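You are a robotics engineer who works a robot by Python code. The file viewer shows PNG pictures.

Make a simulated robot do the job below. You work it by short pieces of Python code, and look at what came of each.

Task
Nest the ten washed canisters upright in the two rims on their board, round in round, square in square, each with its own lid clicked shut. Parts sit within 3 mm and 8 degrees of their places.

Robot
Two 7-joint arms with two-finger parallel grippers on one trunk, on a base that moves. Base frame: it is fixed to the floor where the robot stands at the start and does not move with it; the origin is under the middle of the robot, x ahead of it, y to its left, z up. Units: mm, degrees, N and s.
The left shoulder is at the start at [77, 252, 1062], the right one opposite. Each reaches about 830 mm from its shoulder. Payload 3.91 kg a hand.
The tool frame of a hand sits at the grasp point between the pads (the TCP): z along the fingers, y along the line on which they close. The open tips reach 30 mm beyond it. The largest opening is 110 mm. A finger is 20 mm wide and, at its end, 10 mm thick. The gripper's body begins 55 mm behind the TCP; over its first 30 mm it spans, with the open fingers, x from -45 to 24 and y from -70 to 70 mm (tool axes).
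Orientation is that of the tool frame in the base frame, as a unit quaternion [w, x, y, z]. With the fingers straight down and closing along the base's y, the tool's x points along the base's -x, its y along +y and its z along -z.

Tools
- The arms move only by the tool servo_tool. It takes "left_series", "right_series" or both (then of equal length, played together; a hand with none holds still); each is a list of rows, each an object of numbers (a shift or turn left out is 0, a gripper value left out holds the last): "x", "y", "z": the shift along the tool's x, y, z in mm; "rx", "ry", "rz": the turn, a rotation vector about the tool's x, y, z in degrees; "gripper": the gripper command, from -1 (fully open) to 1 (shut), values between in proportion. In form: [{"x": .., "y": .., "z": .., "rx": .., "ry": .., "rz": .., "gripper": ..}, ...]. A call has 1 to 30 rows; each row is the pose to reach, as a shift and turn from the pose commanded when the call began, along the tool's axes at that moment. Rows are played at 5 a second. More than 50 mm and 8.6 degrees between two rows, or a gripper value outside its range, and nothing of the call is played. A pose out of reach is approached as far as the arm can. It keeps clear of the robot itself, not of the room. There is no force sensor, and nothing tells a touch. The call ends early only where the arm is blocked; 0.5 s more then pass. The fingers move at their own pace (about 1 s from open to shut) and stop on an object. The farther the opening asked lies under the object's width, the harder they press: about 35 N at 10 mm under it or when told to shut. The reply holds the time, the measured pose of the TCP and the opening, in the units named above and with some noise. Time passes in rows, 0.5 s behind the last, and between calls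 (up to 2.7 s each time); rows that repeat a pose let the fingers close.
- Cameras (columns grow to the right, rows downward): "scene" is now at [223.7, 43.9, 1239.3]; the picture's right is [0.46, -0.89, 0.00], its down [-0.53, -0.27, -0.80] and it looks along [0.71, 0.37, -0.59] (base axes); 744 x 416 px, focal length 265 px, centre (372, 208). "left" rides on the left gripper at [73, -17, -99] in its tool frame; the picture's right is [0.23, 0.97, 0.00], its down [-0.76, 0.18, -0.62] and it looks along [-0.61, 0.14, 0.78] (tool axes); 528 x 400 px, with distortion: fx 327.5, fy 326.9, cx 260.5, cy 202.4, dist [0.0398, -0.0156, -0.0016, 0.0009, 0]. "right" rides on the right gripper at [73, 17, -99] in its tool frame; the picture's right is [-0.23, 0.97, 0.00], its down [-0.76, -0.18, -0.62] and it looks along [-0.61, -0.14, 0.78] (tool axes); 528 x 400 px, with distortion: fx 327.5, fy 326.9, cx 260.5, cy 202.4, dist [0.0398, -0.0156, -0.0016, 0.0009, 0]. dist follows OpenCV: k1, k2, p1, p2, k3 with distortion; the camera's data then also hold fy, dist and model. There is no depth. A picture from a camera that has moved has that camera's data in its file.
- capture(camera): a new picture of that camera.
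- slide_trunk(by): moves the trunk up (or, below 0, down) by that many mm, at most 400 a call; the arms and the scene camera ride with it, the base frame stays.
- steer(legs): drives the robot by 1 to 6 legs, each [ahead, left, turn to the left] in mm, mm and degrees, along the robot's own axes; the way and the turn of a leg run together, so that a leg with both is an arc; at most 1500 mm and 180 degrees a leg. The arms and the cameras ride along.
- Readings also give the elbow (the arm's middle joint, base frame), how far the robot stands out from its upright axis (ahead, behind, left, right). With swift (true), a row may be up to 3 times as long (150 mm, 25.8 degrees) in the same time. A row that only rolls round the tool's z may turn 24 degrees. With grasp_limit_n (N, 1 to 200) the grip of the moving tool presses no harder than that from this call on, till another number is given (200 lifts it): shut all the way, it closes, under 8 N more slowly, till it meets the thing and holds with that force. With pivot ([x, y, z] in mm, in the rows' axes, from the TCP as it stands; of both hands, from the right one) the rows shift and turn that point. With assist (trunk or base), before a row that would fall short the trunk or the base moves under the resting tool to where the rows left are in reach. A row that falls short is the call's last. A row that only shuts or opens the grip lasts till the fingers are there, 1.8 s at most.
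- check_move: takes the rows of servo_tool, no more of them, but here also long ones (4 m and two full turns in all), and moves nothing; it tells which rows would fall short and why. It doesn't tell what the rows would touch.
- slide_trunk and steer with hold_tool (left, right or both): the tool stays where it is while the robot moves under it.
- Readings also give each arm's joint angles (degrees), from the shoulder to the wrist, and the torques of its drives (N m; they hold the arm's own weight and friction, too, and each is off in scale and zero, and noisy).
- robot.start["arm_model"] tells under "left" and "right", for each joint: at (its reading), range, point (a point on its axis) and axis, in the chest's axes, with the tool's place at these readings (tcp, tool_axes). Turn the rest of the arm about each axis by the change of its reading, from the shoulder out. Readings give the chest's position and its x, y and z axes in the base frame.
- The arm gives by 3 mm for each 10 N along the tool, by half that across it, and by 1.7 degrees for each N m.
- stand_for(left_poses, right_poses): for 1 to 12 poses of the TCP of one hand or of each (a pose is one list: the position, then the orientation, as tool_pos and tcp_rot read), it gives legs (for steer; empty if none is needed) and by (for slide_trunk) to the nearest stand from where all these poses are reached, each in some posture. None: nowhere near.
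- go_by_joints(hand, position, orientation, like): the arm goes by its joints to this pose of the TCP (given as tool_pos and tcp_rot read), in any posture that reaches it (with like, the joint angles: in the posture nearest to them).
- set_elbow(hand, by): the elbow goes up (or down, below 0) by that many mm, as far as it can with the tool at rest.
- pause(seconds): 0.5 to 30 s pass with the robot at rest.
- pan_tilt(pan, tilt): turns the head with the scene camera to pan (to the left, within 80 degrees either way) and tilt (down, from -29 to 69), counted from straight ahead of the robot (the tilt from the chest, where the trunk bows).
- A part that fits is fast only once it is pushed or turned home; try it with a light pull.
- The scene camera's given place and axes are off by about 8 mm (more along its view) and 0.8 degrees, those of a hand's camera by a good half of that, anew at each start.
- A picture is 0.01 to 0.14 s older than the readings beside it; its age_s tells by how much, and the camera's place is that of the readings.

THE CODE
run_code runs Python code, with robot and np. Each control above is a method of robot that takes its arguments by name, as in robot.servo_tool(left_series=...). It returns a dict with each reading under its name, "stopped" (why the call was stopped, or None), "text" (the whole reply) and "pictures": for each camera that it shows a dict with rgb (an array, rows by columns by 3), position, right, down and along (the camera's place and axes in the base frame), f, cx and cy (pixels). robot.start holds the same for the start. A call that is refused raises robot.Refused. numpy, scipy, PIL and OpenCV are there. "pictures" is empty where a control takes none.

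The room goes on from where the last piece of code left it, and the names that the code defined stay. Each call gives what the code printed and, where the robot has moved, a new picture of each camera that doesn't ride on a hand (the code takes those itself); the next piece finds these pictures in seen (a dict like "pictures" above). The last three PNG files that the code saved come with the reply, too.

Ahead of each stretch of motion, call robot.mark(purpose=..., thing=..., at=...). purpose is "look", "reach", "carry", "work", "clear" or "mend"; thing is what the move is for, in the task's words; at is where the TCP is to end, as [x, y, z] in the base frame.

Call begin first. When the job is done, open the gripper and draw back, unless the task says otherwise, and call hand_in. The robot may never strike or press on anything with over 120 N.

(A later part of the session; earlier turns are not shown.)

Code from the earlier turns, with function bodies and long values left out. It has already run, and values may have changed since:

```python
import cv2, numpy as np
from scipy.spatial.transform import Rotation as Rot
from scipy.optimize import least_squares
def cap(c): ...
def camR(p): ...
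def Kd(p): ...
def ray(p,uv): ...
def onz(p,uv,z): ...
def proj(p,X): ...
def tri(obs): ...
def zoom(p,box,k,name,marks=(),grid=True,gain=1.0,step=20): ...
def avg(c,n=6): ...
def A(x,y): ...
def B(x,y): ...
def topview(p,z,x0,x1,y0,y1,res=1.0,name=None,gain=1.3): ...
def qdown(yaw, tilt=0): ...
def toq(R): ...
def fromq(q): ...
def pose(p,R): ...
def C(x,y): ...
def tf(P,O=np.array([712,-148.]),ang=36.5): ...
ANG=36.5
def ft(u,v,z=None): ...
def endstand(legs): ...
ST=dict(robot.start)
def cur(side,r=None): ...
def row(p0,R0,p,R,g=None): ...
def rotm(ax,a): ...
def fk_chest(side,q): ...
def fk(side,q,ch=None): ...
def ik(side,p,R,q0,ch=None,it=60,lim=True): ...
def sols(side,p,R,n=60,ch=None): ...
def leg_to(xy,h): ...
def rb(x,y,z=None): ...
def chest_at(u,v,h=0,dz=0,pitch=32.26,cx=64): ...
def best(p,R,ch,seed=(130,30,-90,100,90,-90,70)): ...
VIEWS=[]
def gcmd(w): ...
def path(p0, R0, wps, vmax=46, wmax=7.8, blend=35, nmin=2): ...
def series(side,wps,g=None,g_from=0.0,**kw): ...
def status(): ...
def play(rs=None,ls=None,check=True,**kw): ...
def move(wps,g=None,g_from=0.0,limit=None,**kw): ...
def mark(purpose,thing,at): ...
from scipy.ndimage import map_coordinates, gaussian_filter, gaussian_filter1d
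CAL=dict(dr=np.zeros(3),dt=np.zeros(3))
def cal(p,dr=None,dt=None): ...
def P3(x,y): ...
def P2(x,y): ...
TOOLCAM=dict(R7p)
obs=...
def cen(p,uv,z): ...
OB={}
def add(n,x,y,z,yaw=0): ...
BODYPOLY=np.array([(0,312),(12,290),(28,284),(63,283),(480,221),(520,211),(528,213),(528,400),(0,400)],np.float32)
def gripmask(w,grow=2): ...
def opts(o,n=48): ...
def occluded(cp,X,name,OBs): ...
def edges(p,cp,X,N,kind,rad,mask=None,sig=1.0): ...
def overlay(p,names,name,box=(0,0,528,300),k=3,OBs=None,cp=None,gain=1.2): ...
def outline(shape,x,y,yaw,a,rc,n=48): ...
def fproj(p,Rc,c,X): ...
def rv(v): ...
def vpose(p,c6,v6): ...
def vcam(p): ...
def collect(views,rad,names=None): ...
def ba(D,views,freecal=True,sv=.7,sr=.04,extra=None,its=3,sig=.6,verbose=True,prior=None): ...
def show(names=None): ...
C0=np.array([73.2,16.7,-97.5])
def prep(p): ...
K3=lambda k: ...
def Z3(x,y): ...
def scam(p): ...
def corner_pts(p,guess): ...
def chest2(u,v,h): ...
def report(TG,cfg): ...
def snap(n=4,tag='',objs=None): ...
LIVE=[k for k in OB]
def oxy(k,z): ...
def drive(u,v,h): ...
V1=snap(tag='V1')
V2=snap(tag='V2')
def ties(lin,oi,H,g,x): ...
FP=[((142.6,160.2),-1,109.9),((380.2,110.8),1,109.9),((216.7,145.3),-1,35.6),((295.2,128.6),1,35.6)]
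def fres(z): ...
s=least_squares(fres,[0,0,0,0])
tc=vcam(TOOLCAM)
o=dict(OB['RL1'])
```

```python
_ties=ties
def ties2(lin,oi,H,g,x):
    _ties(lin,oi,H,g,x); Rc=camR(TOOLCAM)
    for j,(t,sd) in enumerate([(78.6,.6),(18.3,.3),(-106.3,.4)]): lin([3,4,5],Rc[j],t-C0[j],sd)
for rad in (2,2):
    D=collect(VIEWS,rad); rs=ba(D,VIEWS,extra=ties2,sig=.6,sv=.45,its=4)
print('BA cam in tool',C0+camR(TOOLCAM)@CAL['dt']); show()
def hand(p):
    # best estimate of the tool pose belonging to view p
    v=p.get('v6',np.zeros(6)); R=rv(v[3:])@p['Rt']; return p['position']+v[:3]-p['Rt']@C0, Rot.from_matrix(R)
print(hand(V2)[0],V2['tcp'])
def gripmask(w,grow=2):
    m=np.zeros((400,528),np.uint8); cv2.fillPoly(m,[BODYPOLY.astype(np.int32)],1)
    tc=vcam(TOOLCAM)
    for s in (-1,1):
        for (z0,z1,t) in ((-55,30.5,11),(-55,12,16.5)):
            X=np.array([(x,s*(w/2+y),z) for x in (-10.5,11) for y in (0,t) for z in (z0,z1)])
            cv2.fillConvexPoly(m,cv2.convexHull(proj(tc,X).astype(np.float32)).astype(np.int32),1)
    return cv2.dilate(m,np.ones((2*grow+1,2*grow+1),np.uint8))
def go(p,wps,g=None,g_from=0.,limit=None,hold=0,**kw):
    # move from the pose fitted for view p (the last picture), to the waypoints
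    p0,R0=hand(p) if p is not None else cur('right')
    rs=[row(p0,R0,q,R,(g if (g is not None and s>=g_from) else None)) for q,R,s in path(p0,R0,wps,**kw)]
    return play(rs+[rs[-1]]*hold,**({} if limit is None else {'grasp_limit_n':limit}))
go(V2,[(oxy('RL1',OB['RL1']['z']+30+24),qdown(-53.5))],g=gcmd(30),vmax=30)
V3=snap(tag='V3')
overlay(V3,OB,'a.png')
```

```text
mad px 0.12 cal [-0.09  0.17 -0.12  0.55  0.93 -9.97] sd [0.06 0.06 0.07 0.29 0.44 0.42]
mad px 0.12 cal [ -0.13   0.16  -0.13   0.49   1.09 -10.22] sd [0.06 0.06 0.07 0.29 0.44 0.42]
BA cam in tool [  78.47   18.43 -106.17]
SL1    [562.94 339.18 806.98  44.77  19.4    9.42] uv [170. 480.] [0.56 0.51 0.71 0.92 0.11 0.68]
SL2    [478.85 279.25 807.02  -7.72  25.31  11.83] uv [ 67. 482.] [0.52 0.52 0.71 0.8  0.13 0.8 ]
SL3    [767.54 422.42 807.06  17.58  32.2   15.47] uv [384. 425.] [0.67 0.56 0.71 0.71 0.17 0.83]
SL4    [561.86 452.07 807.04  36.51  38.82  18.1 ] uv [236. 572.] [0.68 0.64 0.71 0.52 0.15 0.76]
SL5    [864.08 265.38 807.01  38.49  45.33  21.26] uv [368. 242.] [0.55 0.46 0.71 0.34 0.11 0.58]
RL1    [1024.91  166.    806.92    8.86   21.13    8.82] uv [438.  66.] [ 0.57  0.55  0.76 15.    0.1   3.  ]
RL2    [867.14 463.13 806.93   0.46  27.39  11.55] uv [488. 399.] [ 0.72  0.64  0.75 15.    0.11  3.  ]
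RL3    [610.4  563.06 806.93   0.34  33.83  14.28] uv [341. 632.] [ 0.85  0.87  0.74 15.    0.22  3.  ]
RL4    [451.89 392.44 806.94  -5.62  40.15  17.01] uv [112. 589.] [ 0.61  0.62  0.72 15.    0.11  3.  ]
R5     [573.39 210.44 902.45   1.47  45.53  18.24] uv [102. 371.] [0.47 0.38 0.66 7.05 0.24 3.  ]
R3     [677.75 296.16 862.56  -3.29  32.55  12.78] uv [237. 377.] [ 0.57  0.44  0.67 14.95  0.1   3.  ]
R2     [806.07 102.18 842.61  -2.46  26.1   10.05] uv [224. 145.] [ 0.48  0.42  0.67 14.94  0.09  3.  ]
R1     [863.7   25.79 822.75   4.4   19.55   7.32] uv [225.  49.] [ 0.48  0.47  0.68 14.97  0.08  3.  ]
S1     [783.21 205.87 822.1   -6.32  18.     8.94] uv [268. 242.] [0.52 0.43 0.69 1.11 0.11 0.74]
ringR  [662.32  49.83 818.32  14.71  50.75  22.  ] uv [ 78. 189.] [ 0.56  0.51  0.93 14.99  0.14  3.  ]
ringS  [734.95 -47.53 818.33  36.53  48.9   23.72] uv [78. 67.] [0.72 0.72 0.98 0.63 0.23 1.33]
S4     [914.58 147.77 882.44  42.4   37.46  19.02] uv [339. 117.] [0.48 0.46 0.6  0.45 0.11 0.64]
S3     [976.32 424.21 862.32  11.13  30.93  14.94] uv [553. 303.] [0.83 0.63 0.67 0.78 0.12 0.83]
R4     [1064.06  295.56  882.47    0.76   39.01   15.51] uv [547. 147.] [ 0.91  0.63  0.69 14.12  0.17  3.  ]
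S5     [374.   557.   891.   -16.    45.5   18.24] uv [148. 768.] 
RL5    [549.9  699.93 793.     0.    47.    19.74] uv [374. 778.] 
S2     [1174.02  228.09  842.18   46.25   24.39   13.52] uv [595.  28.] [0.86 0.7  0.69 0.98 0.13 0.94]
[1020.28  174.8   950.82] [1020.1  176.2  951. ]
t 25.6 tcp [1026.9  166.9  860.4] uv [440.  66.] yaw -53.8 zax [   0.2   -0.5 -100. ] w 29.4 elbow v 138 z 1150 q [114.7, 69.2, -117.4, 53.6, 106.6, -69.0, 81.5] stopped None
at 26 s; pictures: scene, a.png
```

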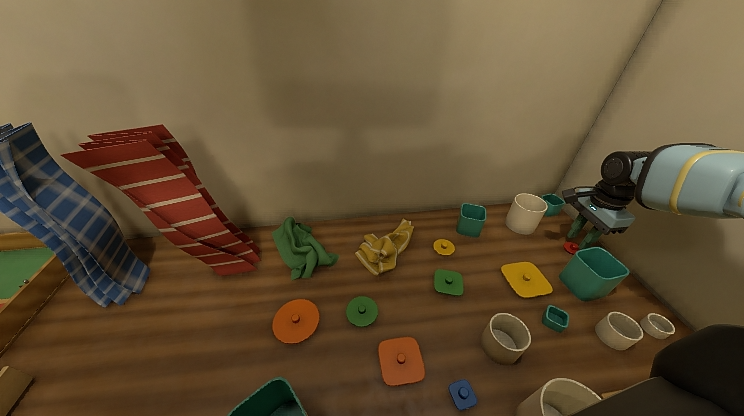

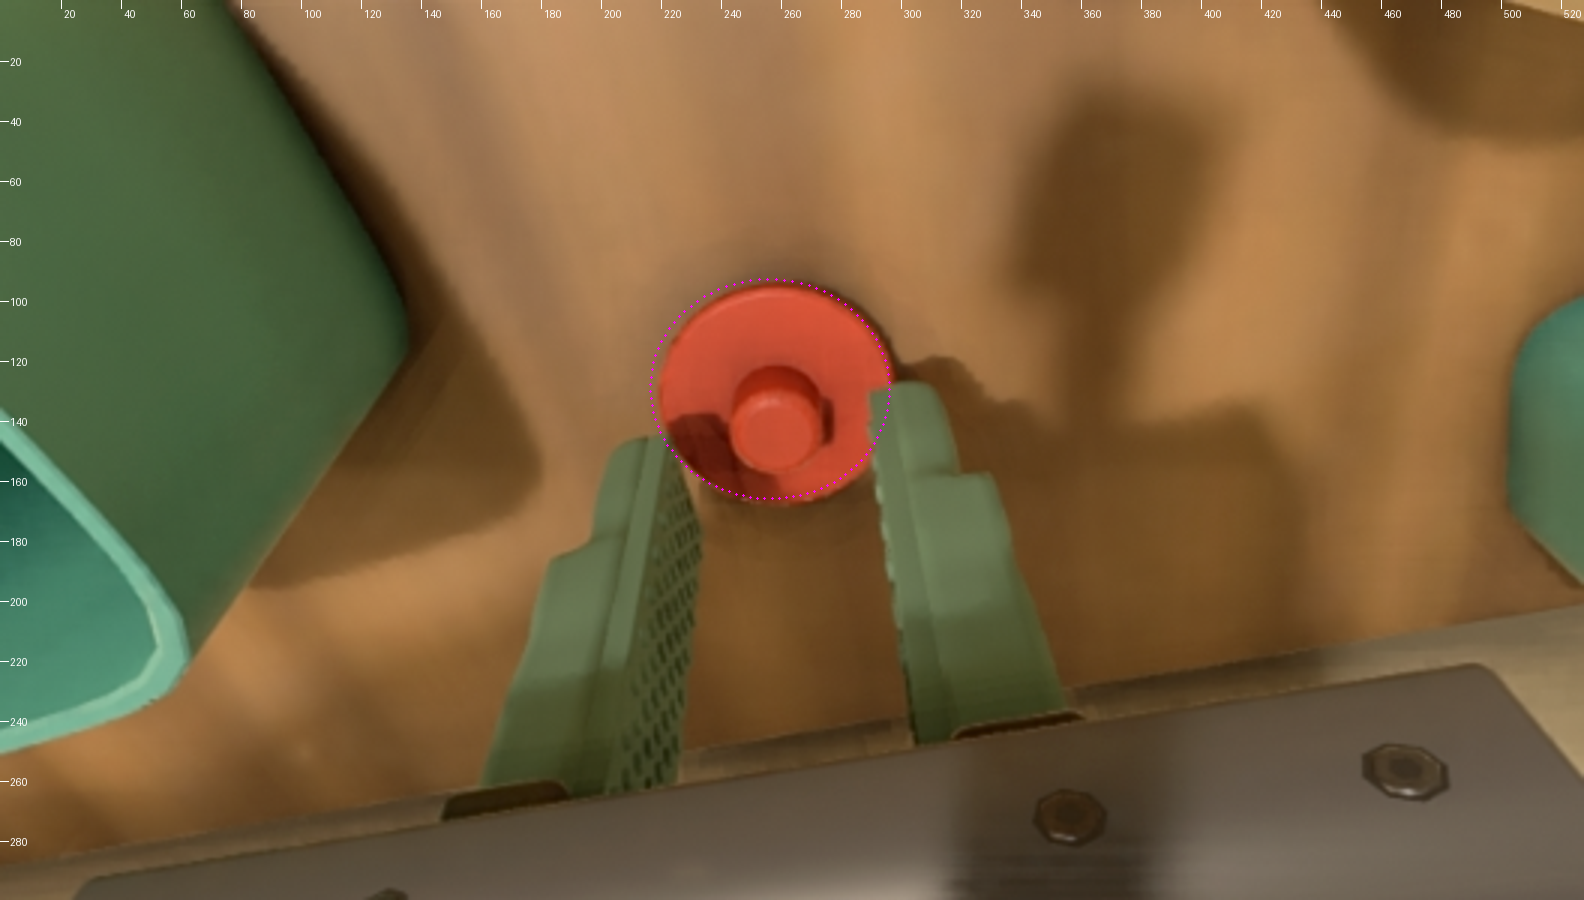

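```python
def refit(rads=(4,2,2),last=None,free=True):
    vs=VIEWS if last is None else VIEWS[-last:]
    for p in vs:
        if '_D' not in p or p is VIEWS[-1] or p is VIEWS[-2]: p['_new']=True
    for rad in rads:
        for p in vs:
            if p.get('_new'): p['_D']=collect([p],rad)
        D=[d for p in vs for d in p['_D']]
        rs=ba(D,vs,extra=ties2,sig=max(.6,rad/3),sv=.45,its=2,verbose=False,freecal=free)
    for p in vs: p['_new']=False
    p=VIEWS[-1]; print('view',p['tag'],p['v6'],{d[1]:(len(d[2]),round(float(np.median(abs(r))),2)) for d,r in zip(D,rs) if d[0] is p},'cam',C0+camR(TOOLCAM)@CAL['dt'],CAL['dr'])
refit(); show(['RL1']); print(hand(V3)[0])
GZ=31.2
go(V3,[(oxy('RL1',OB['RL1']['z']+GZ),qdown(-53.5))],vmax=15)
V4=snap(tag='V4'); refit(); print(hand(V4)[0],oxy('RL1',OB['RL1']['z']+GZ))
overlay(V4,['RL1'],'a.png',box=(160,80,360,230),k=7)
```

```text
view V3 [-0.66  0.04 -0.14  0.    0.02 -0.01] {'RL1': (34, 0.34)} cam [  78.48   18.35 -106.21] [-0.18  0.15 -0.12]
RL1    [1025.58  165.74  807.08    7.42   21.18    8.82] uv [439.  66.] [ 0.46  0.49  0.73 15.    0.09  3.  ]
[1026.09  166.46  860.5 ]
t 26.3 tcp [1024.6  165.   838.8] uv [437.  66.] yaw -53.3 zax [   1.     0.2 -100. ] w 29.4 elbow v 142 z 1147 q [114.1, 68.5, -121.2, 53.1, 109.7, -65.0, 80.2] stopped None
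view V4 [-0.3  -0.24 -0.01 -0.    0.01 -0.  ] {'RL1': (23, 0.3)} cam [  78.42   18.32 -106.22] [-0.19  0.15 -0.11]
[1024.52  164.38  839.39] [1025.82  165.81  838.22]
at 26 s; pictures: scene, a.png
```

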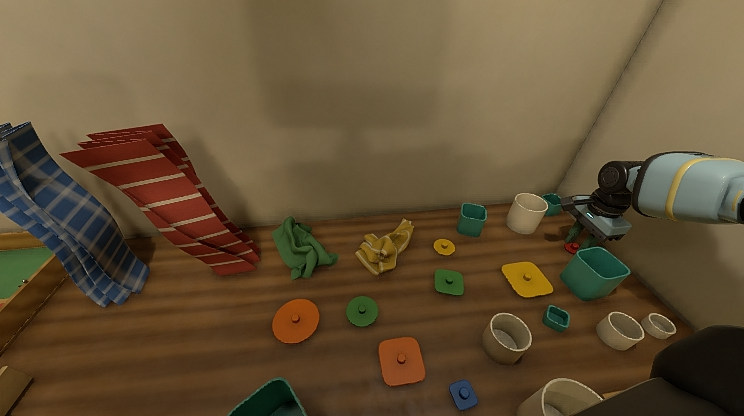

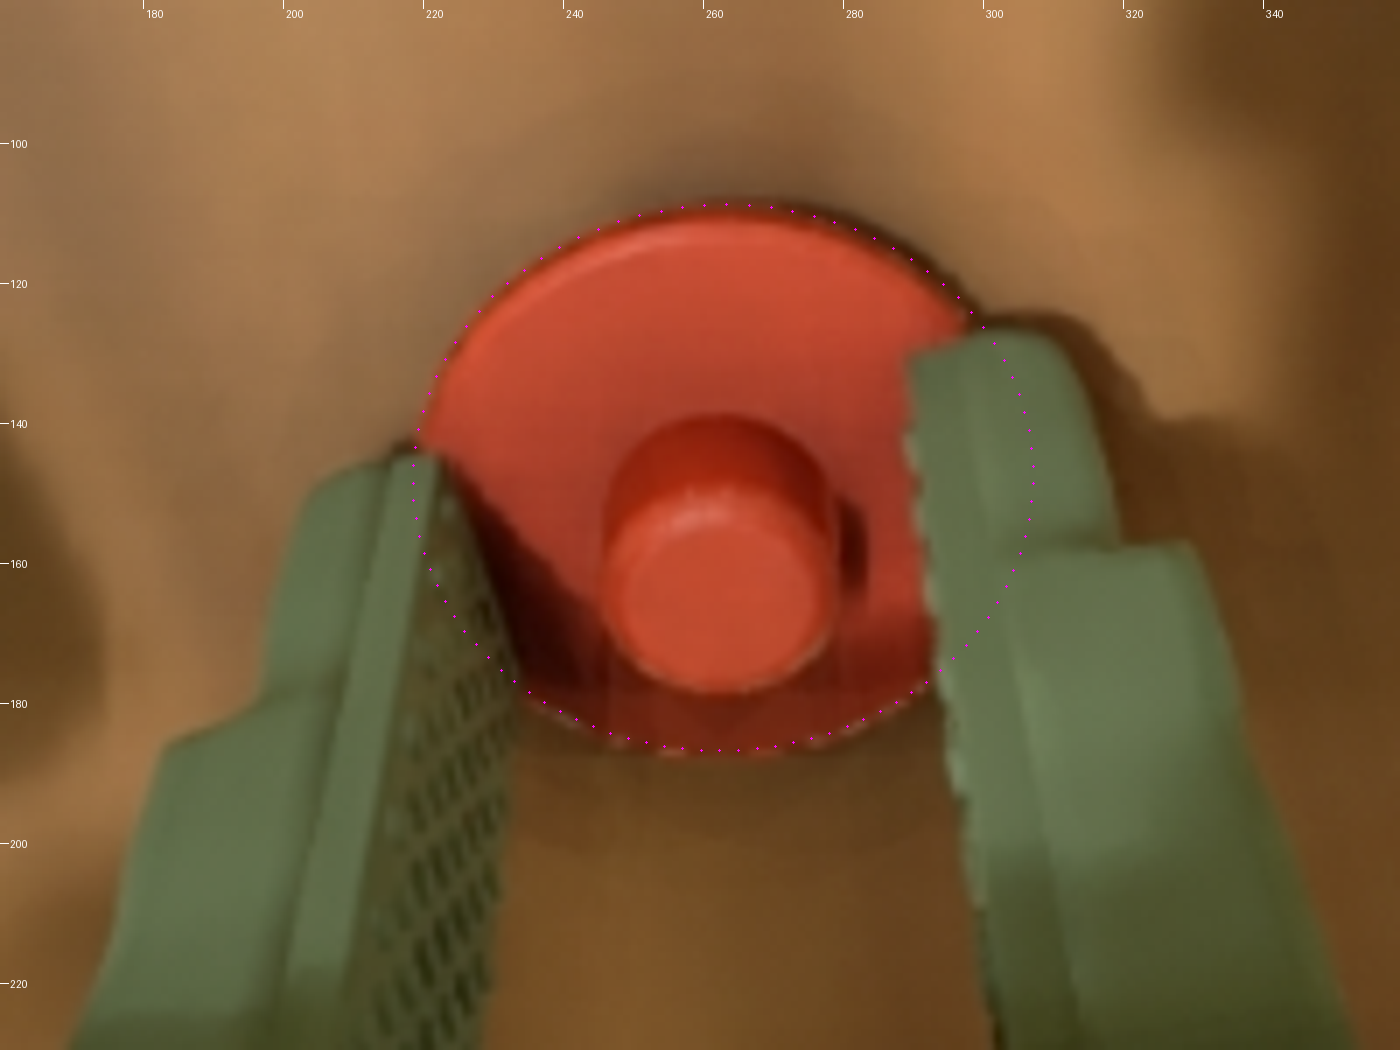

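```python
p0,R0=hand(V4)
r_=row(p0,R0,oxy('RL1',OB['RL1']['z']+GZ),qdown(-53.5),1.0); print(r_)
play([r_,r_])
LIVE.remove('RL1')
V5=snap(tag='V5'); print(hand(V5)[0])
HF=np.diag([-1.,1,-1])
def hcam():
    t=vcam(TOOLCAM); q=dict(t)
    for k in ('position','right','down','along'): q[k]=HF@t[k]
    return q
def inhand(p,name,z=None,init=None,rads=(7,4,2,2),zsd=.4,png=None,kind=None):
    o=dict(OB[name]); o.update(x=0,y=0,z=-31.2 if z is None else z)
    if init: o.update(init)
    z0=o['z']; cp=hcam(); Rc=camR(cp); mask=gripmask(max(p['width'],15))
    for rad in rads:
        X,N=opts(o,96); e,n,ok=edges(p,cp,X,N,kind or o['kind'],rad,mask)
        def f(v):
            P,_=outline(o['shape'],v[0],v[1],v[3],o['a'],o['rc'],96)
            return np.r_[((fproj(cp,Rc,cp['position'],np.c_[P,np.full(96,v[2])])-e)*n).sum(1)[ok],(v[2]-z0)/zsd,(v[3]-o['yaw'])*.01]
        s=least_squares(f,[o['x'],o['y'],o['z'],o['yaw']],loss='soft_l1',f_scale=.7); o.update(zip(['x','y','z','yaw'],s.x.tolist()))
    print('in hand',name,s.x,'n',ok.sum(),'mad %.2f'%np.median(abs(s.fun)))
    if png:
        uv=proj(cp,opts(o,96)[0]); lo=np.maximum(uv.min(0)-35,0).astype(int); hi=np.minimum(uv.max(0)+35,[528,400]).astype(int)
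        zoom(p,(lo[0],lo[1],hi[0],hi[1]),int(1100/(hi-lo).max()),png,marks=[uv],gain=1.2)
    return o
HELD=inhand(V5,'RL1',png='a.png')
```

```text
{'x': 0.3804240975847524, 'y': 1.8942071532950253, 'z': 1.1744739633937131, 'rx': 0.33946145252283316, 'ry': 0.29820140055675104, 'rz': 0.08515733713775084, 'gripper': 1.0}
t 26.8 tcp [1025.9  165.3  838.9] uv [439.  65.] yaw -53.2 zax [  -0.1    0.3 -100. ] w 14.6 elbow v 145 z 1147 q [113.3, 67.4, -120.7, 51.0, 111.1, -65.8, 78.9] stopped None
[1025.97  165.37  839.49]
in hand RL1 [ -1.12   1.18 -31.06  17.26] n 45 mad 0.32
at 27 s; pictures: scene, a.png
```

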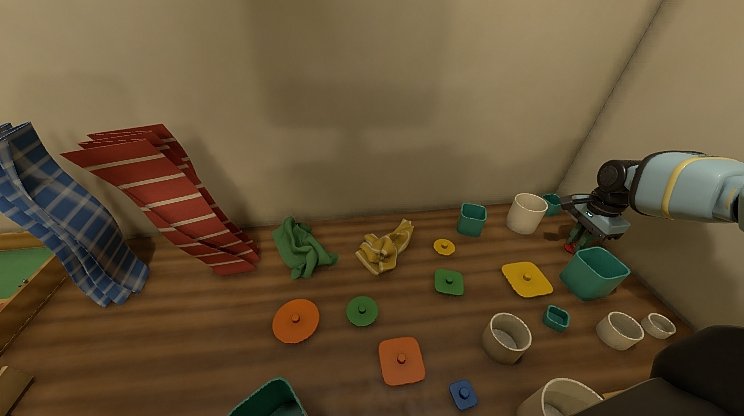

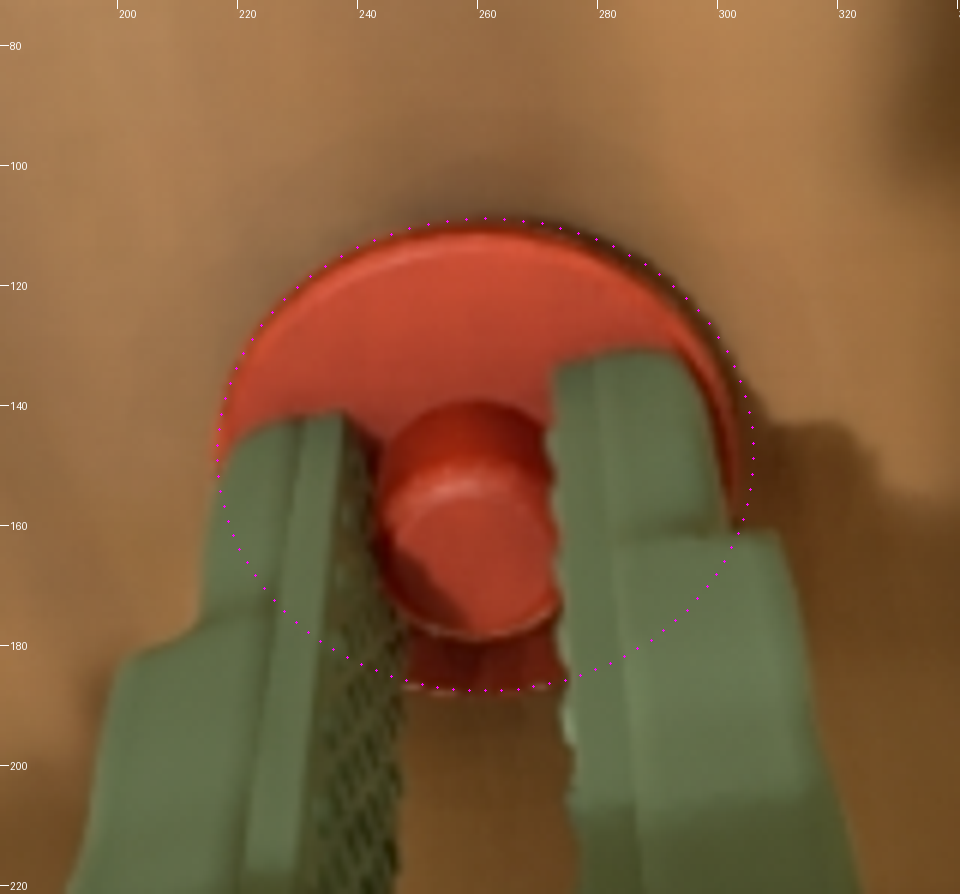

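```python
_edges0=edges
def edges(p,cp,X,N,kind,rad,mask=None,sig=1.0):
    if kind!='lid': return _edges0(p,cp,X,N,kind,rad,mask,sig)
    e0,n,ok0=_edges0(p,cp,X,N,'grad',rad,mask,sig)
    uv=proj(cp,X); t=np.c_[-n[:,1],n[:,0]]; s=np.arange(-rad-5,rad+5.01,.25); img=p['f32']; prof=0; H,W=img.shape[:2]
    for dt in (-1,0,1):
        G=uv[:,None,:]+n[:,None,:]*s[None,:,None]+t[:,None,:]*dt
        prof=prof+cv2.remap(img,G[...,0].astype(np.float32),G[...,1].astype(np.float32),cv2.INTER_CUBIC)/3
    vis=(uv[:,0]>3)&(uv[:,0]<W-4)&(uv[:,1]>3)&(uv[:,1]<H-4)
    if mask is not None: vis&=mask[np.clip(uv[:,1].round().astype(int),0,H-1),np.clip(uv[:,0].round().astype(int),0,W-1)]==0
    if vis.sum()<5: return e0,n,vis&False
    cin=np.median(prof[vis,:8].mean(1),0); cout=prof[:,-8:].mean(1)+1e-3; cout/=np.linalg.norm(cout,axis=1)[:,None]
    w=cin-(cout@cin)[:,None]*cout; nw=np.linalg.norm(w,axis=1); w/=nw[:,None]+1e-6
    d=(prof*w[:,None,:]).sum(2); sc=-gaussian_filter1d(d,4*.8,axis=1,order=1)*4
    sc2=np.where(abs(s)<=rad,sc,-1e9); i=sc2.argmax(1); r=np.arange(len(i))
    a,b,c=sc[r,i-1],sc[r,i],sc[r,i+1]; off=s[i]+.25*np.clip(.5*(a-c)/(a-2*b+c-1e-9),-1,1); e=uv+n*off[:,None]
    ok=vis&(b>1.5)&(nw>10)&(abs(s[i])<rad-.1)
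    ok&=(np.abs(ray(cp,np.clip(uv,-50,800))-(X-cp['position'])/np.linalg.norm(X-cp['position'],axis=1)[:,None]).max(1)<.02)
    if mask is not None: ok&=mask[np.clip(e[:,1].round().astype(int),0,H-1),np.clip(e[:,0].round().astype(int),0,W-1)]==0
    return e,n,ok
VIEWS.remove(V5) if False else None
for p in VIEWS: p.pop('_D',None)
refit((3,2,2)); show([k for k in OB if 'L' in k])
HELD=inhand(V5,'RL1',z=-32)
up=np.array([0,0,1.])
mark('carry','lid of the smallest round canister',oxy('R1',857))
p0=hand(V5)[0]
go(V5,[(np.r_[p0[:2],940],qdown(-53.5)),(oxy('R1',940),qdown(-53.5)),(oxy('R1',857+32),qdown(-53.5))],vmax=40,blend=30)
V6=snap(tag='V6')
HELD=inhand(V6,'RL1',z=-32,png='b.png')
overlay(V6,OB,'a.png')
```

```text
view V5 [0. 0. 0. 0. 0. 0.] {} cam [  78.31   18.34 -106.21] [-0.12  0.1  -0.15]
SL1    [563.66 338.91 805.48  44.45  19.29   9.31] uv [170. 480.] [0.53 0.47 0.68 0.9  0.11 0.66]
SL2    [478.85 278.78 805.4   -7.61  26.66  13.33] uv [ 66. 482.] [0.5  0.5  0.68 0.7  0.12 0.69]
SL3    [768.65 422.3  805.32  17.53  32.08  15.14] uv [385. 425.] [0.62 0.49 0.68 0.69 0.17 0.8 ]
SL4    [562.68 452.01 805.08  36.59  40.71  20.37] uv [237. 571.] [0.66 0.6  0.68 0.57 0.16 0.86]
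SL5    [865.05 264.77 804.88  38.63  47.06  23.02] uv [369. 241.] [0.49 0.4  0.69 0.4  0.13 0.71]
RL1    [1025.91  164.99  805.44    6.35   21.42    8.82] uv [439.  65.] [ 0.42  0.47  0.72 15.    0.08  3.  ]
RL2    [868.11 462.96 805.44   0.75  28.93  11.55] uv [489. 398.] [ 0.67  0.56  0.71 15.    0.12  3.  ]
RL3    [611.21 563.23 805.46   0.47  33.92  14.28] uv [342. 632.] [ 0.82  0.8   0.7  15.    0.22  3.  ]
RL4    [452.1  392.21 805.49  -5.4   40.24  17.01] uv [112. 589.] [ 0.59  0.59  0.69 15.    0.11  3.  ]
RL5    [549.9  699.93 793.     0.    47.    19.74] uv [374. 778.] 
in hand RL1 [ -0.52   0.23 -32.    37.93] n 44 mad 0.29
t 29.6 tcp [864.1  26.4 885.2] uv [226.  50.] yaw -53.3 zax [   0.2   -0.1 -100. ] w 14.5 elbow v 85 z 1104 q [138.0, 115.0, -117.9, 100.7, 79.1, -86.0, 88.4] stopped None
in hand RL1 [ -0.68   0.12 -32.    44.08] n 42 mad 0.23
at 30 s; pictures: scene, b.png, a.png
```

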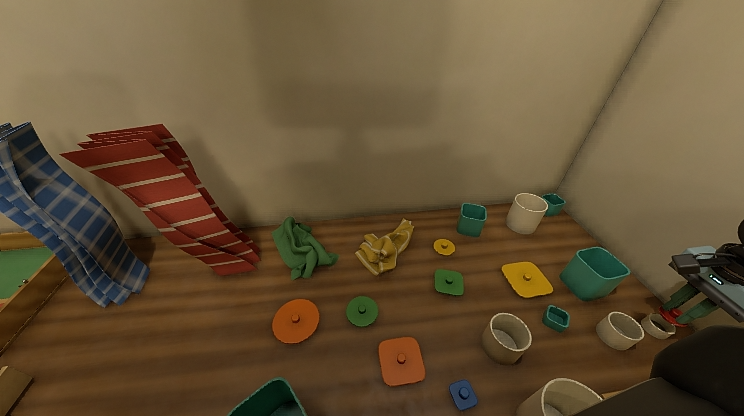

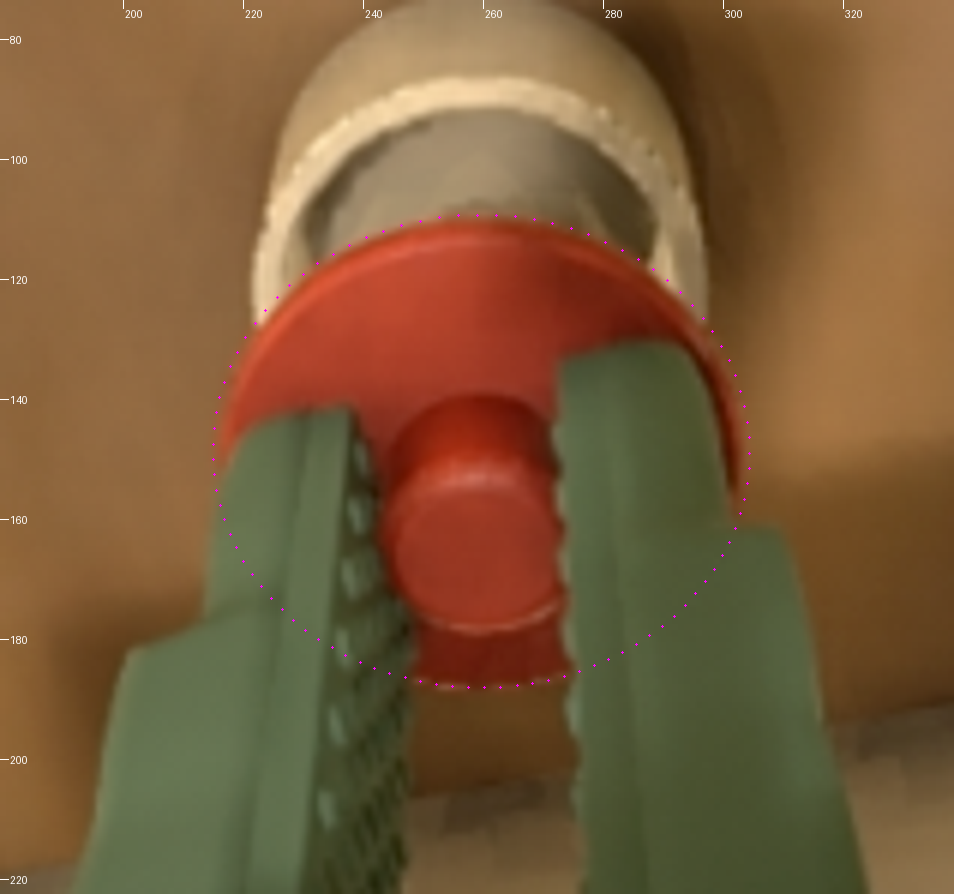

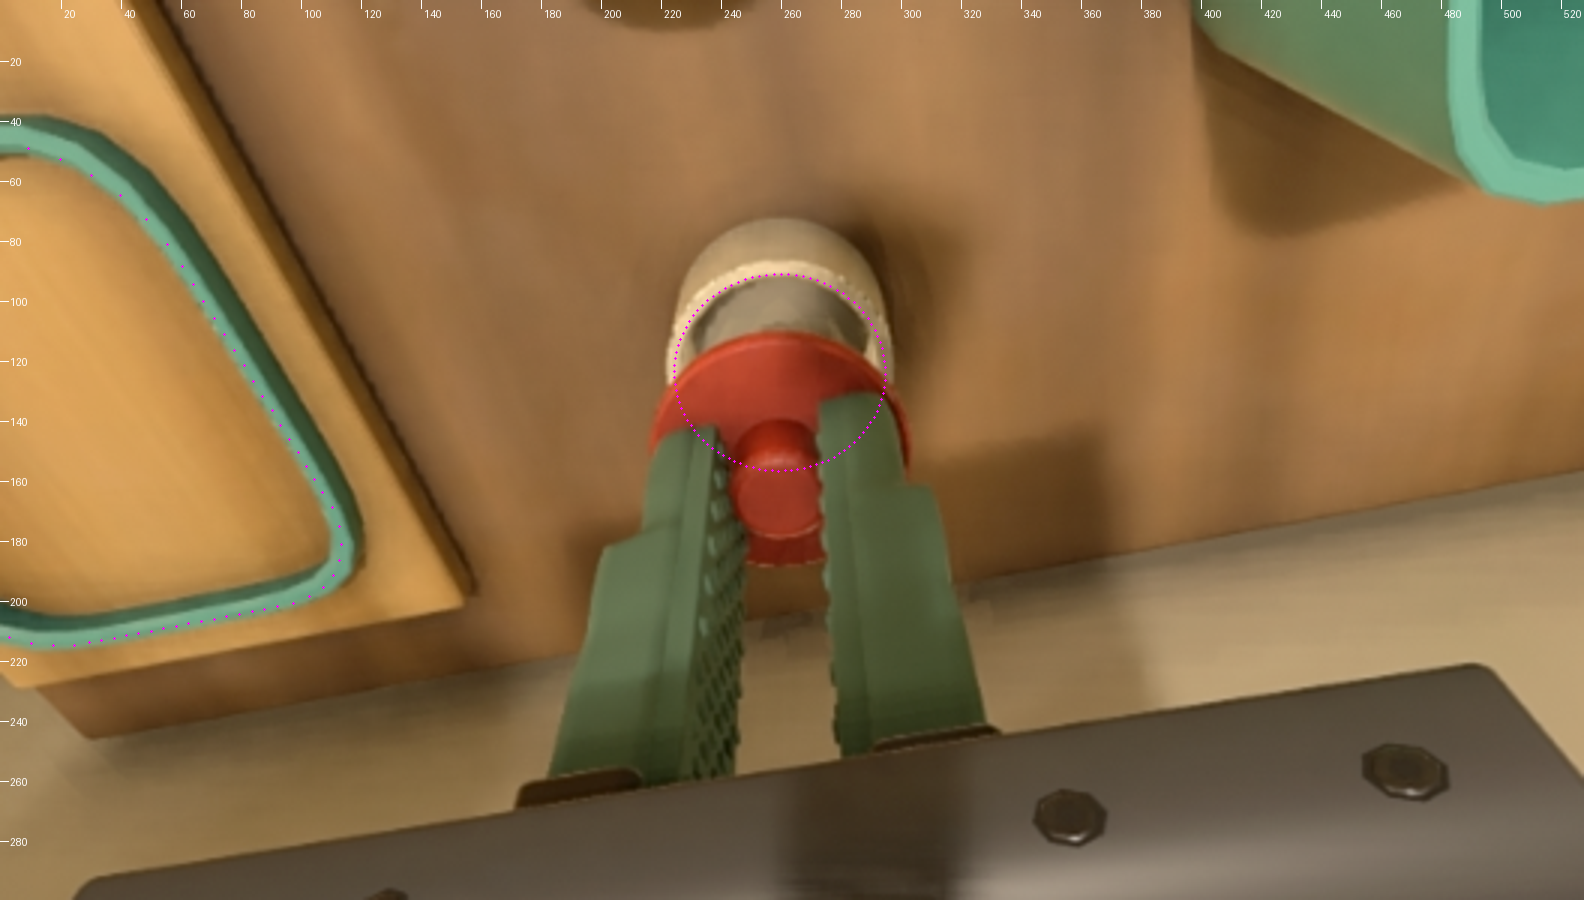

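```python
_edges1=edges; edges=_edges0
def heldmask(p,o,depth=6):
    cp=hcam(); X=opts(dict(o,a=o['a']+.5),48)[0]; X=np.r_[X,X-[0,0,depth]]
    m=np.zeros((400,528),np.uint8); cv2.fillConvexPoly(m,cv2.convexHull(proj(cp,X).astype(np.float32)).astype(np.int32),1)
    p['mask']=gripmask(max(p['width'],15))|cv2.dilate(m,np.ones((7,7),np.uint8))
for p in VIEWS: p.pop('_D',None)
for k in OB:
    if 'L' in k: OB[k]['a']=(21,27.5,34,40.3,47)[int(k[-1])-1]-(1.6 if k[0]=='S' else 0)
V4['objs']=[];V3['objs']=[]
heldmask(V6,HELD,3)
refit((3,2,2)); show()
HELD=inhand(V6,'RL1',z=-32.3,kind='grad',png='b.png',rads=(2,2))
def tcp_for(can,z,yaw,held=None):
    held=held or HELD
    return oxy(can,z)-Rot.from_euler('z',yaw,degrees=True).apply([held['x'],held['y'],0])
print(hand(V6)[0],tcp_for('R1',866,-53.5))
go(V6,[(tcp_for('R1',867,-53.5),qdown(-53.5))],vmax=12)
V7=snap(tag='V7'); heldmask(V7,HELD,3); refit(); print(hand(V7)[0],tcp_for('R1',866,-53.5))
overlay(V7,['R1'],'a.png',box=(180,70,340,210),k=7)
```

```text
view V6 [-0.   -0.18  0.39 -0.01  0.01  0.01] {'R1': (17, 0.29), 'ringS': (25, 0.13)} cam [  78.41   18.44 -106.2 ] [-0.15  0.18 -0.1 ]
SL1    [563.07 339.46 807.01  44.71  19.39   9.4 ] uv [170. 480.] [0.52 0.45 0.7  0.91 0.11 0.67]
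SL2    [478.96 279.51 807.06  -7.77  25.32  11.84] uv [ 67. 482.] [0.49 0.46 0.7  0.78 0.13 0.78]
SL3    [767.77 422.69 807.1   17.55  32.2   15.45] uv [384. 426.] [0.63 0.52 0.69 0.7  0.17 0.82]
SL4    [562.05 452.4  807.07  36.5   38.84  18.13] uv [237. 572.] [0.65 0.58 0.69 0.52 0.15 0.76]
SL5    [864.29 265.58 807.03  38.47  45.34  21.27] uv [368. 242.] [0.51 0.43 0.69 0.34 0.11 0.58]
RL1    [1025.13  166.15  806.95    6.65   21.14    8.82] uv [439.  66.] [ 0.53  0.54  0.74 15.    0.1   3.  ]
RL2    [867.42 463.4  806.96   1.01  27.4   11.55] uv [489. 399.] [ 0.69  0.61  0.73 15.    0.11  3.  ]
RL3    [610.65 563.46 806.96   0.07  33.86  14.28] uv [342. 632.] [ 0.81  0.8   0.72 15.    0.22  3.  ]
RL4    [452.02 392.74 806.98  -5.63  40.16  17.01] uv [113. 589.] [ 0.58  0.55  0.71 15.    0.11  3.  ]
R5     [573.54 210.62 902.34  -0.84  45.7   18.24] uv [102. 371.] [ 0.43  0.33  0.64 15.    0.09  3.  ]
R3     [677.96 296.39 862.48   0.31  32.58  12.78] uv [237. 377.] [ 0.52  0.39  0.65 15.    0.09  3.  ]
R2     [806.2  102.34 842.51  -3.72  26.1   10.05] uv [225. 145.] [ 0.42  0.38  0.65 15.    0.09  3.  ]
R1     [863.89  25.85 822.58   8.05  19.52   7.32] uv [226.  49.] [ 0.4   0.41  0.66 15.    0.08  3.  ]
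S1     [783.38 206.08 822.05  -6.36  18.     8.93] uv [268. 242.] [0.48 0.39 0.68 1.1  0.11 0.73]
ringR  [662.47  50.07 818.11  16.26  50.72  22.  ] uv [ 78. 189.] [ 0.42  0.39  0.71 15.    0.12  3.  ]
ringS  [735.08 -46.92 818.11  36.73  48.77  23.27] uv [79. 68.] [0.42 0.47 0.69 0.4  0.16 0.85]
S4     [914.74 147.88 882.42  42.46  37.46  19.08] uv [339. 117.] [0.43 0.44 0.59 0.44 0.1  0.62]
S3     [976.68 424.44 862.3   11.11  30.94  14.9 ] uv [553. 303.] [0.78 0.61 0.66 0.78 0.12 0.83]
R4     [1064.55  295.67  882.37    7.1    39.08   15.51] uv [547. 147.] [ 0.85  0.62  0.67 15.    0.13  3.  ]
S5     [374.   557.   891.   -16.    45.5   18.24] uv [148. 768.] 
RL5    [549.9  699.93 793.     0.    47.    19.74] uv [374. 778.] 
S2     [1174.32  228.16  842.15   46.25   24.4    13.49] uv [595.  27.] [0.84 0.7  0.69 0.97 0.13 0.93]
in hand RL1 [ -0.58   0.54 -32.25   2.  ] n 38 mad 0.13
[863.84  25.8  886.59] [863.8   25.06 866.  ]
t 30.4 tcp [864.   25.2 868.4] uv [225.  49.] yaw -53.3 zax [   0.2   -0.1 -100. ] w 14.5 elbow v 89 z 1098 q [139.9, 114.8, -122.7, 99.5, 78.0, -83.2, 88.4] stopped None
view V7 [ 0.32 -0.21  0.1  -0.01 -0.01  0.01] {'ringS': (21, 0.2)} cam [  78.29   18.45 -106.21] [-0.14  0.19 -0.09]
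[863.98  26.45 867.8 ] [863.77  25.2  866.  ]
at 30 s; pictures: scene, b.png, a.png
```

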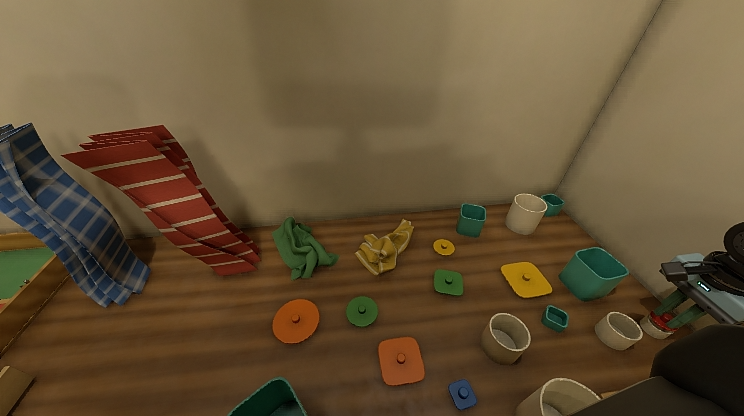

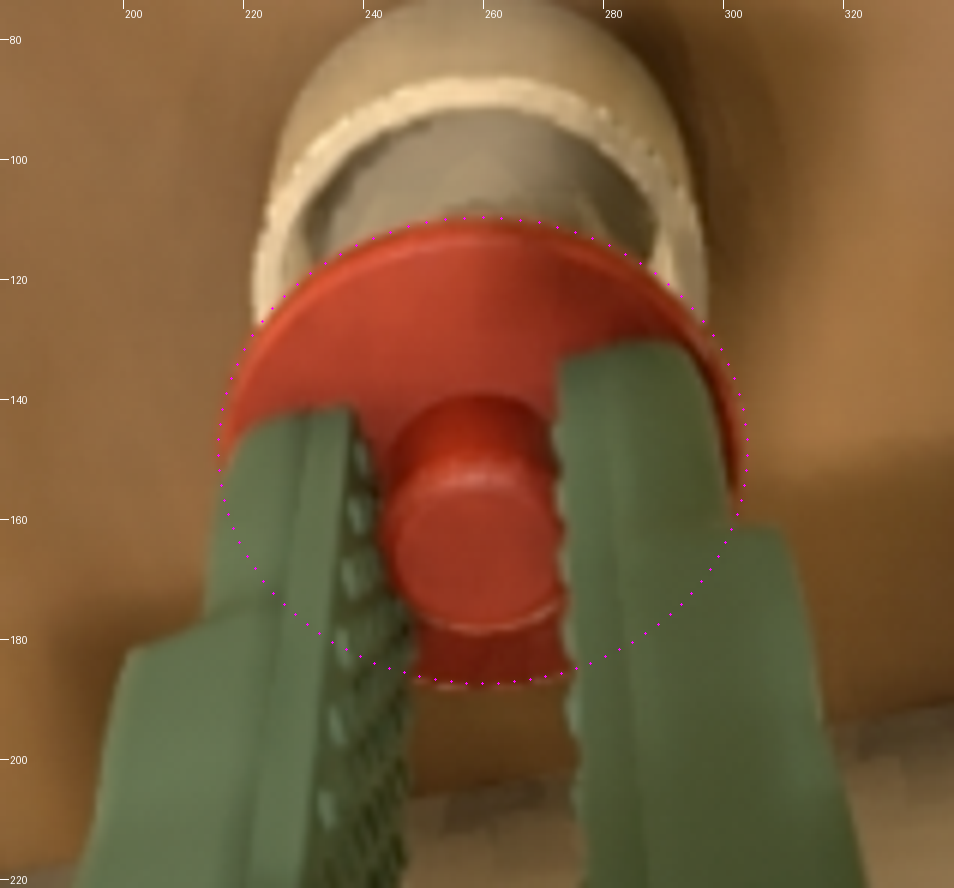

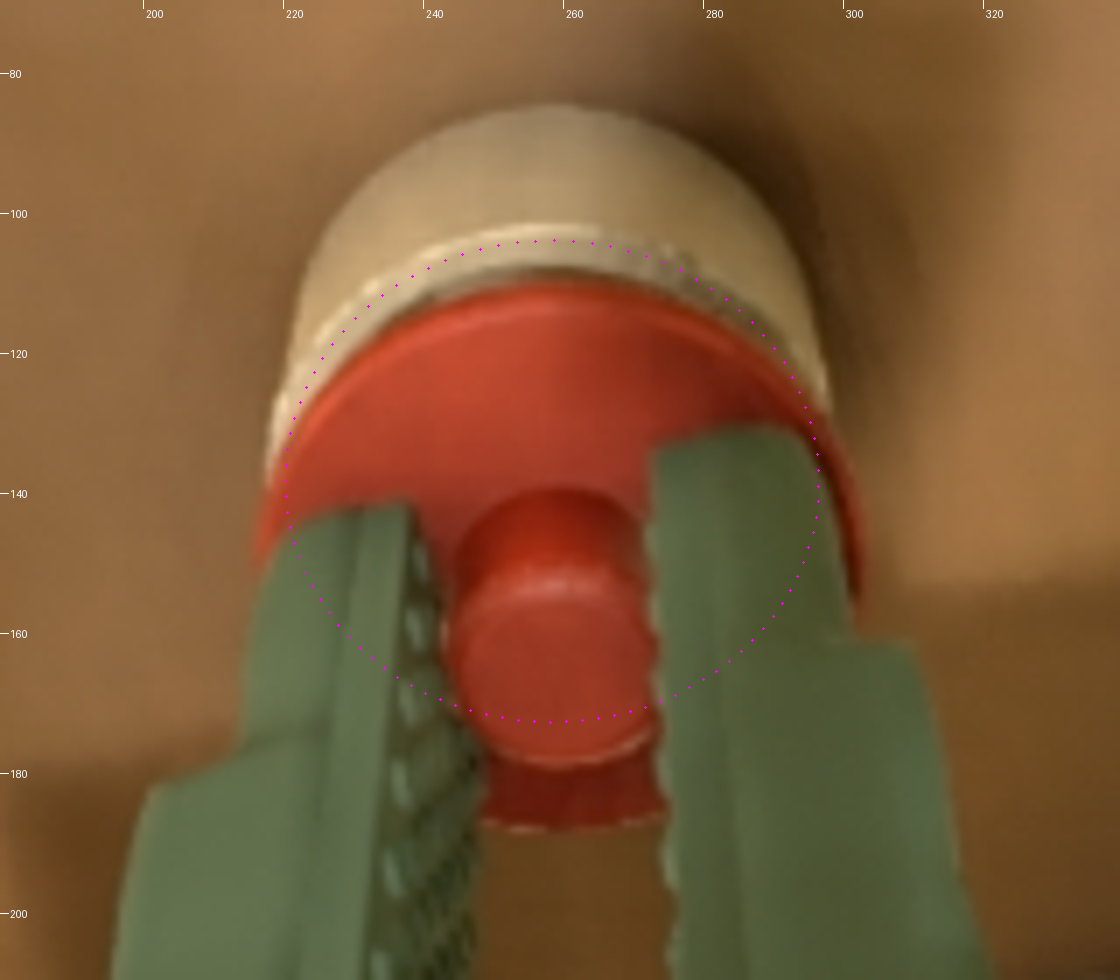

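```python
def press(p,xy,yaw,zs,zlist):
    p0,R0=hand(p)
    rs=[row(p0,R0,np.r_[xy[:2],zs+d],qdown(yaw)) for d in zlist]
    r=play(rs); global CMD; CMD=(np.r_[xy[:2],zs+zlist[-1]],qdown(yaw)); return r
mark('work','press the lid on the smallest round canister',oxy('R1',857))
tq0=np.array(ST['right_joint torques'])
press(V7,np.array([863.8,25.5]),-53.5,857.5,[7,3.5,0,-3.5,-7])
def force(tq0):
    pp,RR,pts,axs=fk('right',ST['right_joint angles']); J=np.cross(axs,pp-pts)/1000
    return np.linalg.lstsq(J,np.array(ST['right_joint torques'])-tq0,rcond=None)[0]
print('force',force(tq0),tq0,ST['right_joint torques'])
V8=snap(tag='V8',objs=['ringS']); refit(); print(hand(V8)[0])
overlay(V8,['R1'],'a.png',box=(180,70,340,210),k=7); zoom(avg('scene'),(600,260,720,350),10,'b.png',gain=1.4)
```

```text
t 31.7 tcp [864.7  24.8 857.5] uv [226.  48.] yaw -53.2 zax [   0.    0. -100.] w 14.5 elbow v 87 z 1104 q [139.5, 114.1, -124.6, 98.2, 78.2, -80.8, 88.0] stopped None
force [  5.27   2.6  -18.02] [ 0.77 -8.29  8.02  2.06  0.04 -0.15 -0.13] [-0.75, -7.1, 3.42, 1.06, -0.06, 0.69, -0.11]
view V8 [-0.45  0.09  0.01  0.    0.01 -0.01] {'ringS': (21, 0.23)} cam [  78.33   18.43 -106.21] [-0.15  0.19 -0.1 ]
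[864.52  24.66 856.8 ]
at 32 s; pictures: scene, a.png, b.png
```

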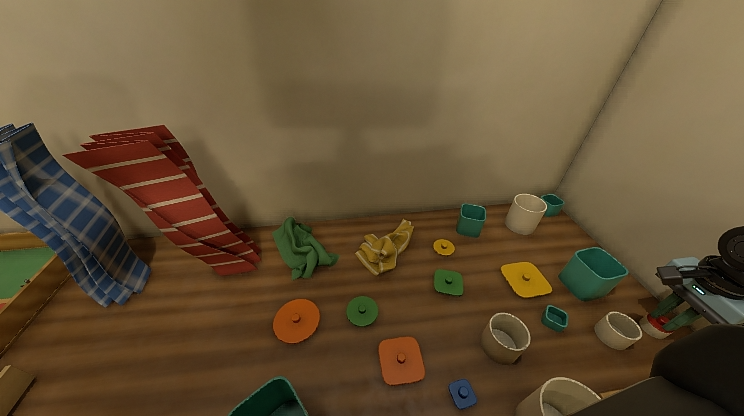

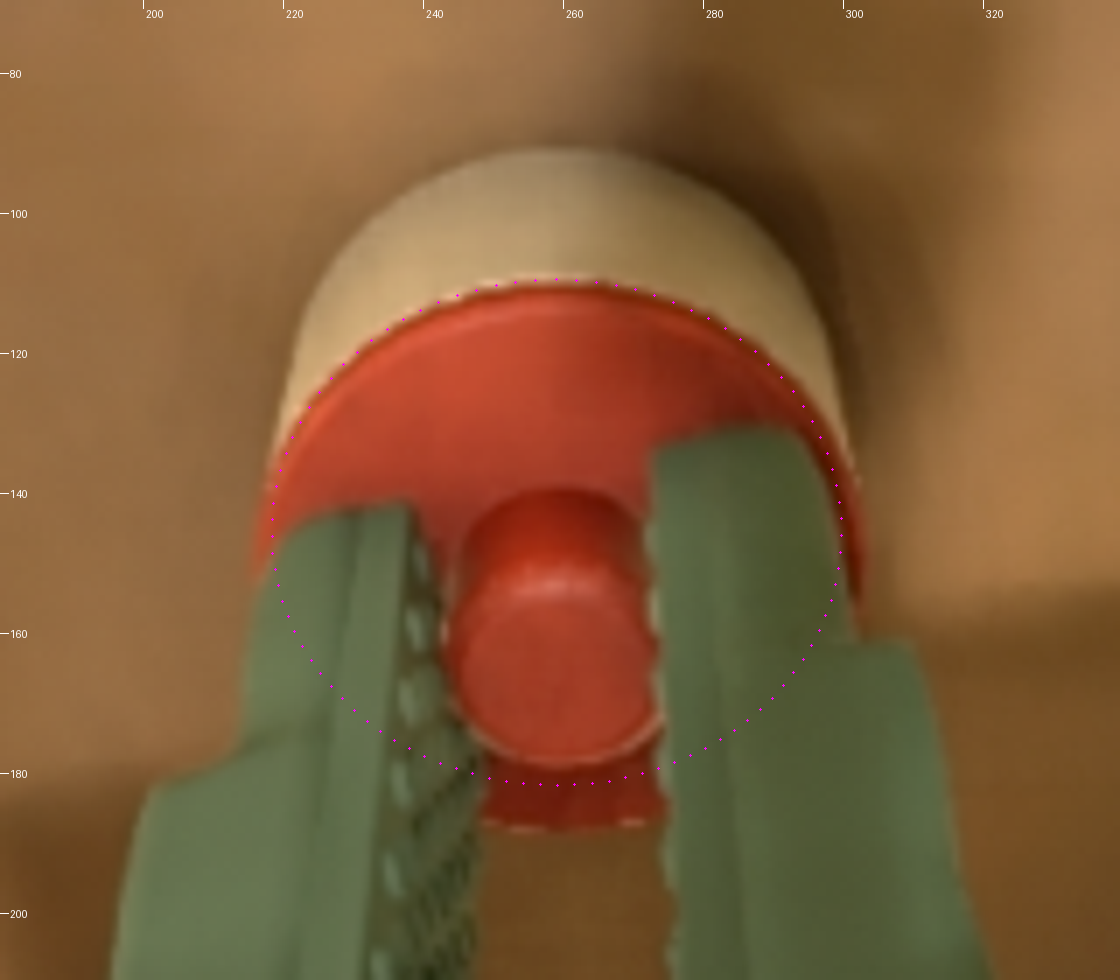

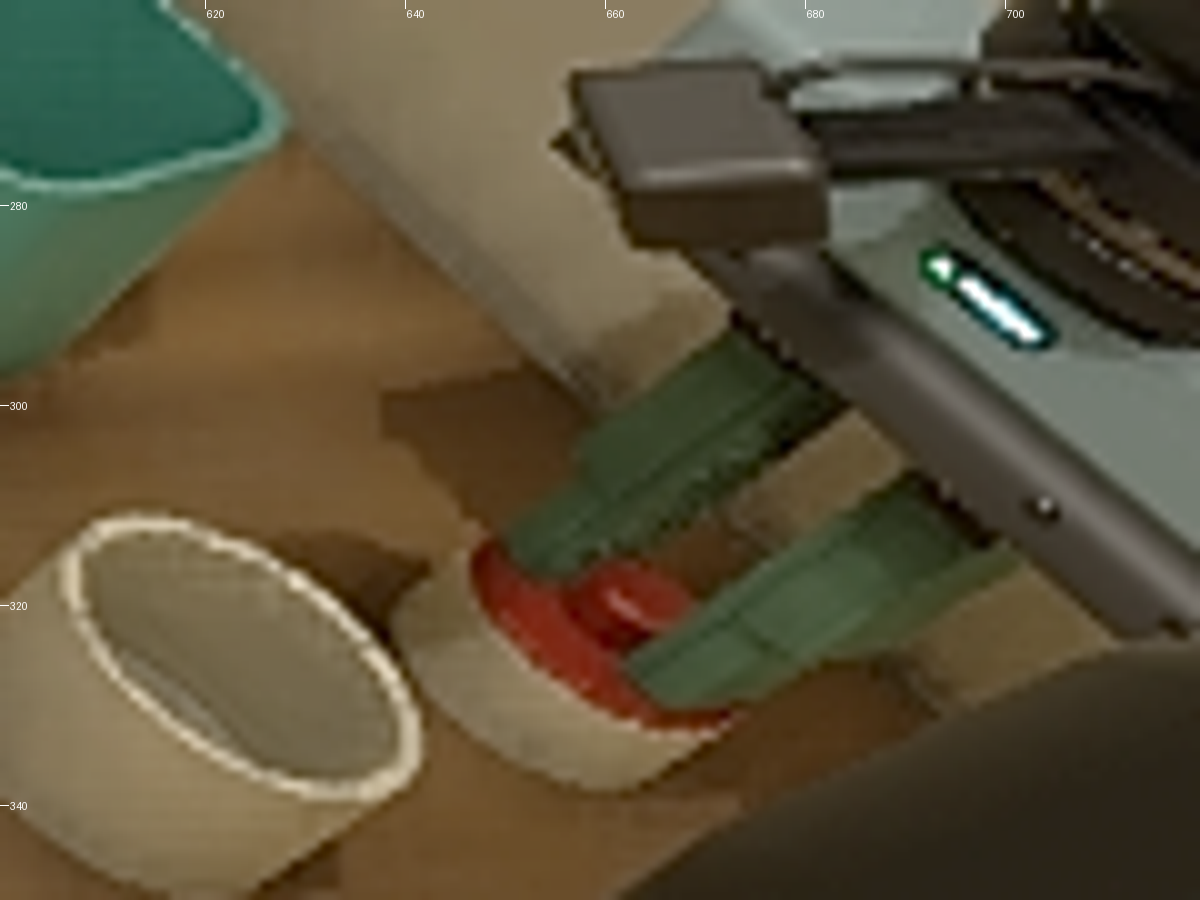

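```python
def goc(wps,g=None,g_from=0.,hold=0,**kw):
    p0,R0=CMD
    rs=[row(p0,R0,q,R,(g if (g is not None and s>=g_from) else None)) for q,R,s in path(p0,R0,wps,**kw)]
    return play(rs+[rs[-1]]*hold)
mark('carry','smallest round canister, shut, into the next',tcp_for('R2',860,-53.5))
goc([(np.r_[CMD[0][:2],915],qdown(-53.5))],vmax=25)
LIVE.remove('R1')
V9=snap(tag='V9'); heldmask(V9,HELD,26)
overlay(V9,LIVE,'a.png'); zoom(avg('scene'),(600,240,720,350),9,'b.png',gain=1.4)
```

```text
t 33.0 tcp [863.7  25.1 913.1] uv [225.  49.] yaw -53.3 zax [   0.    0. -100.] w 14.5 elbow v 87 z 1105 q [138.0, 115.3, -113.0, 101.9, 80.0, -90.7, 88.4] stopped None
at 33 s; pictures: scene, a.png, b.png
```

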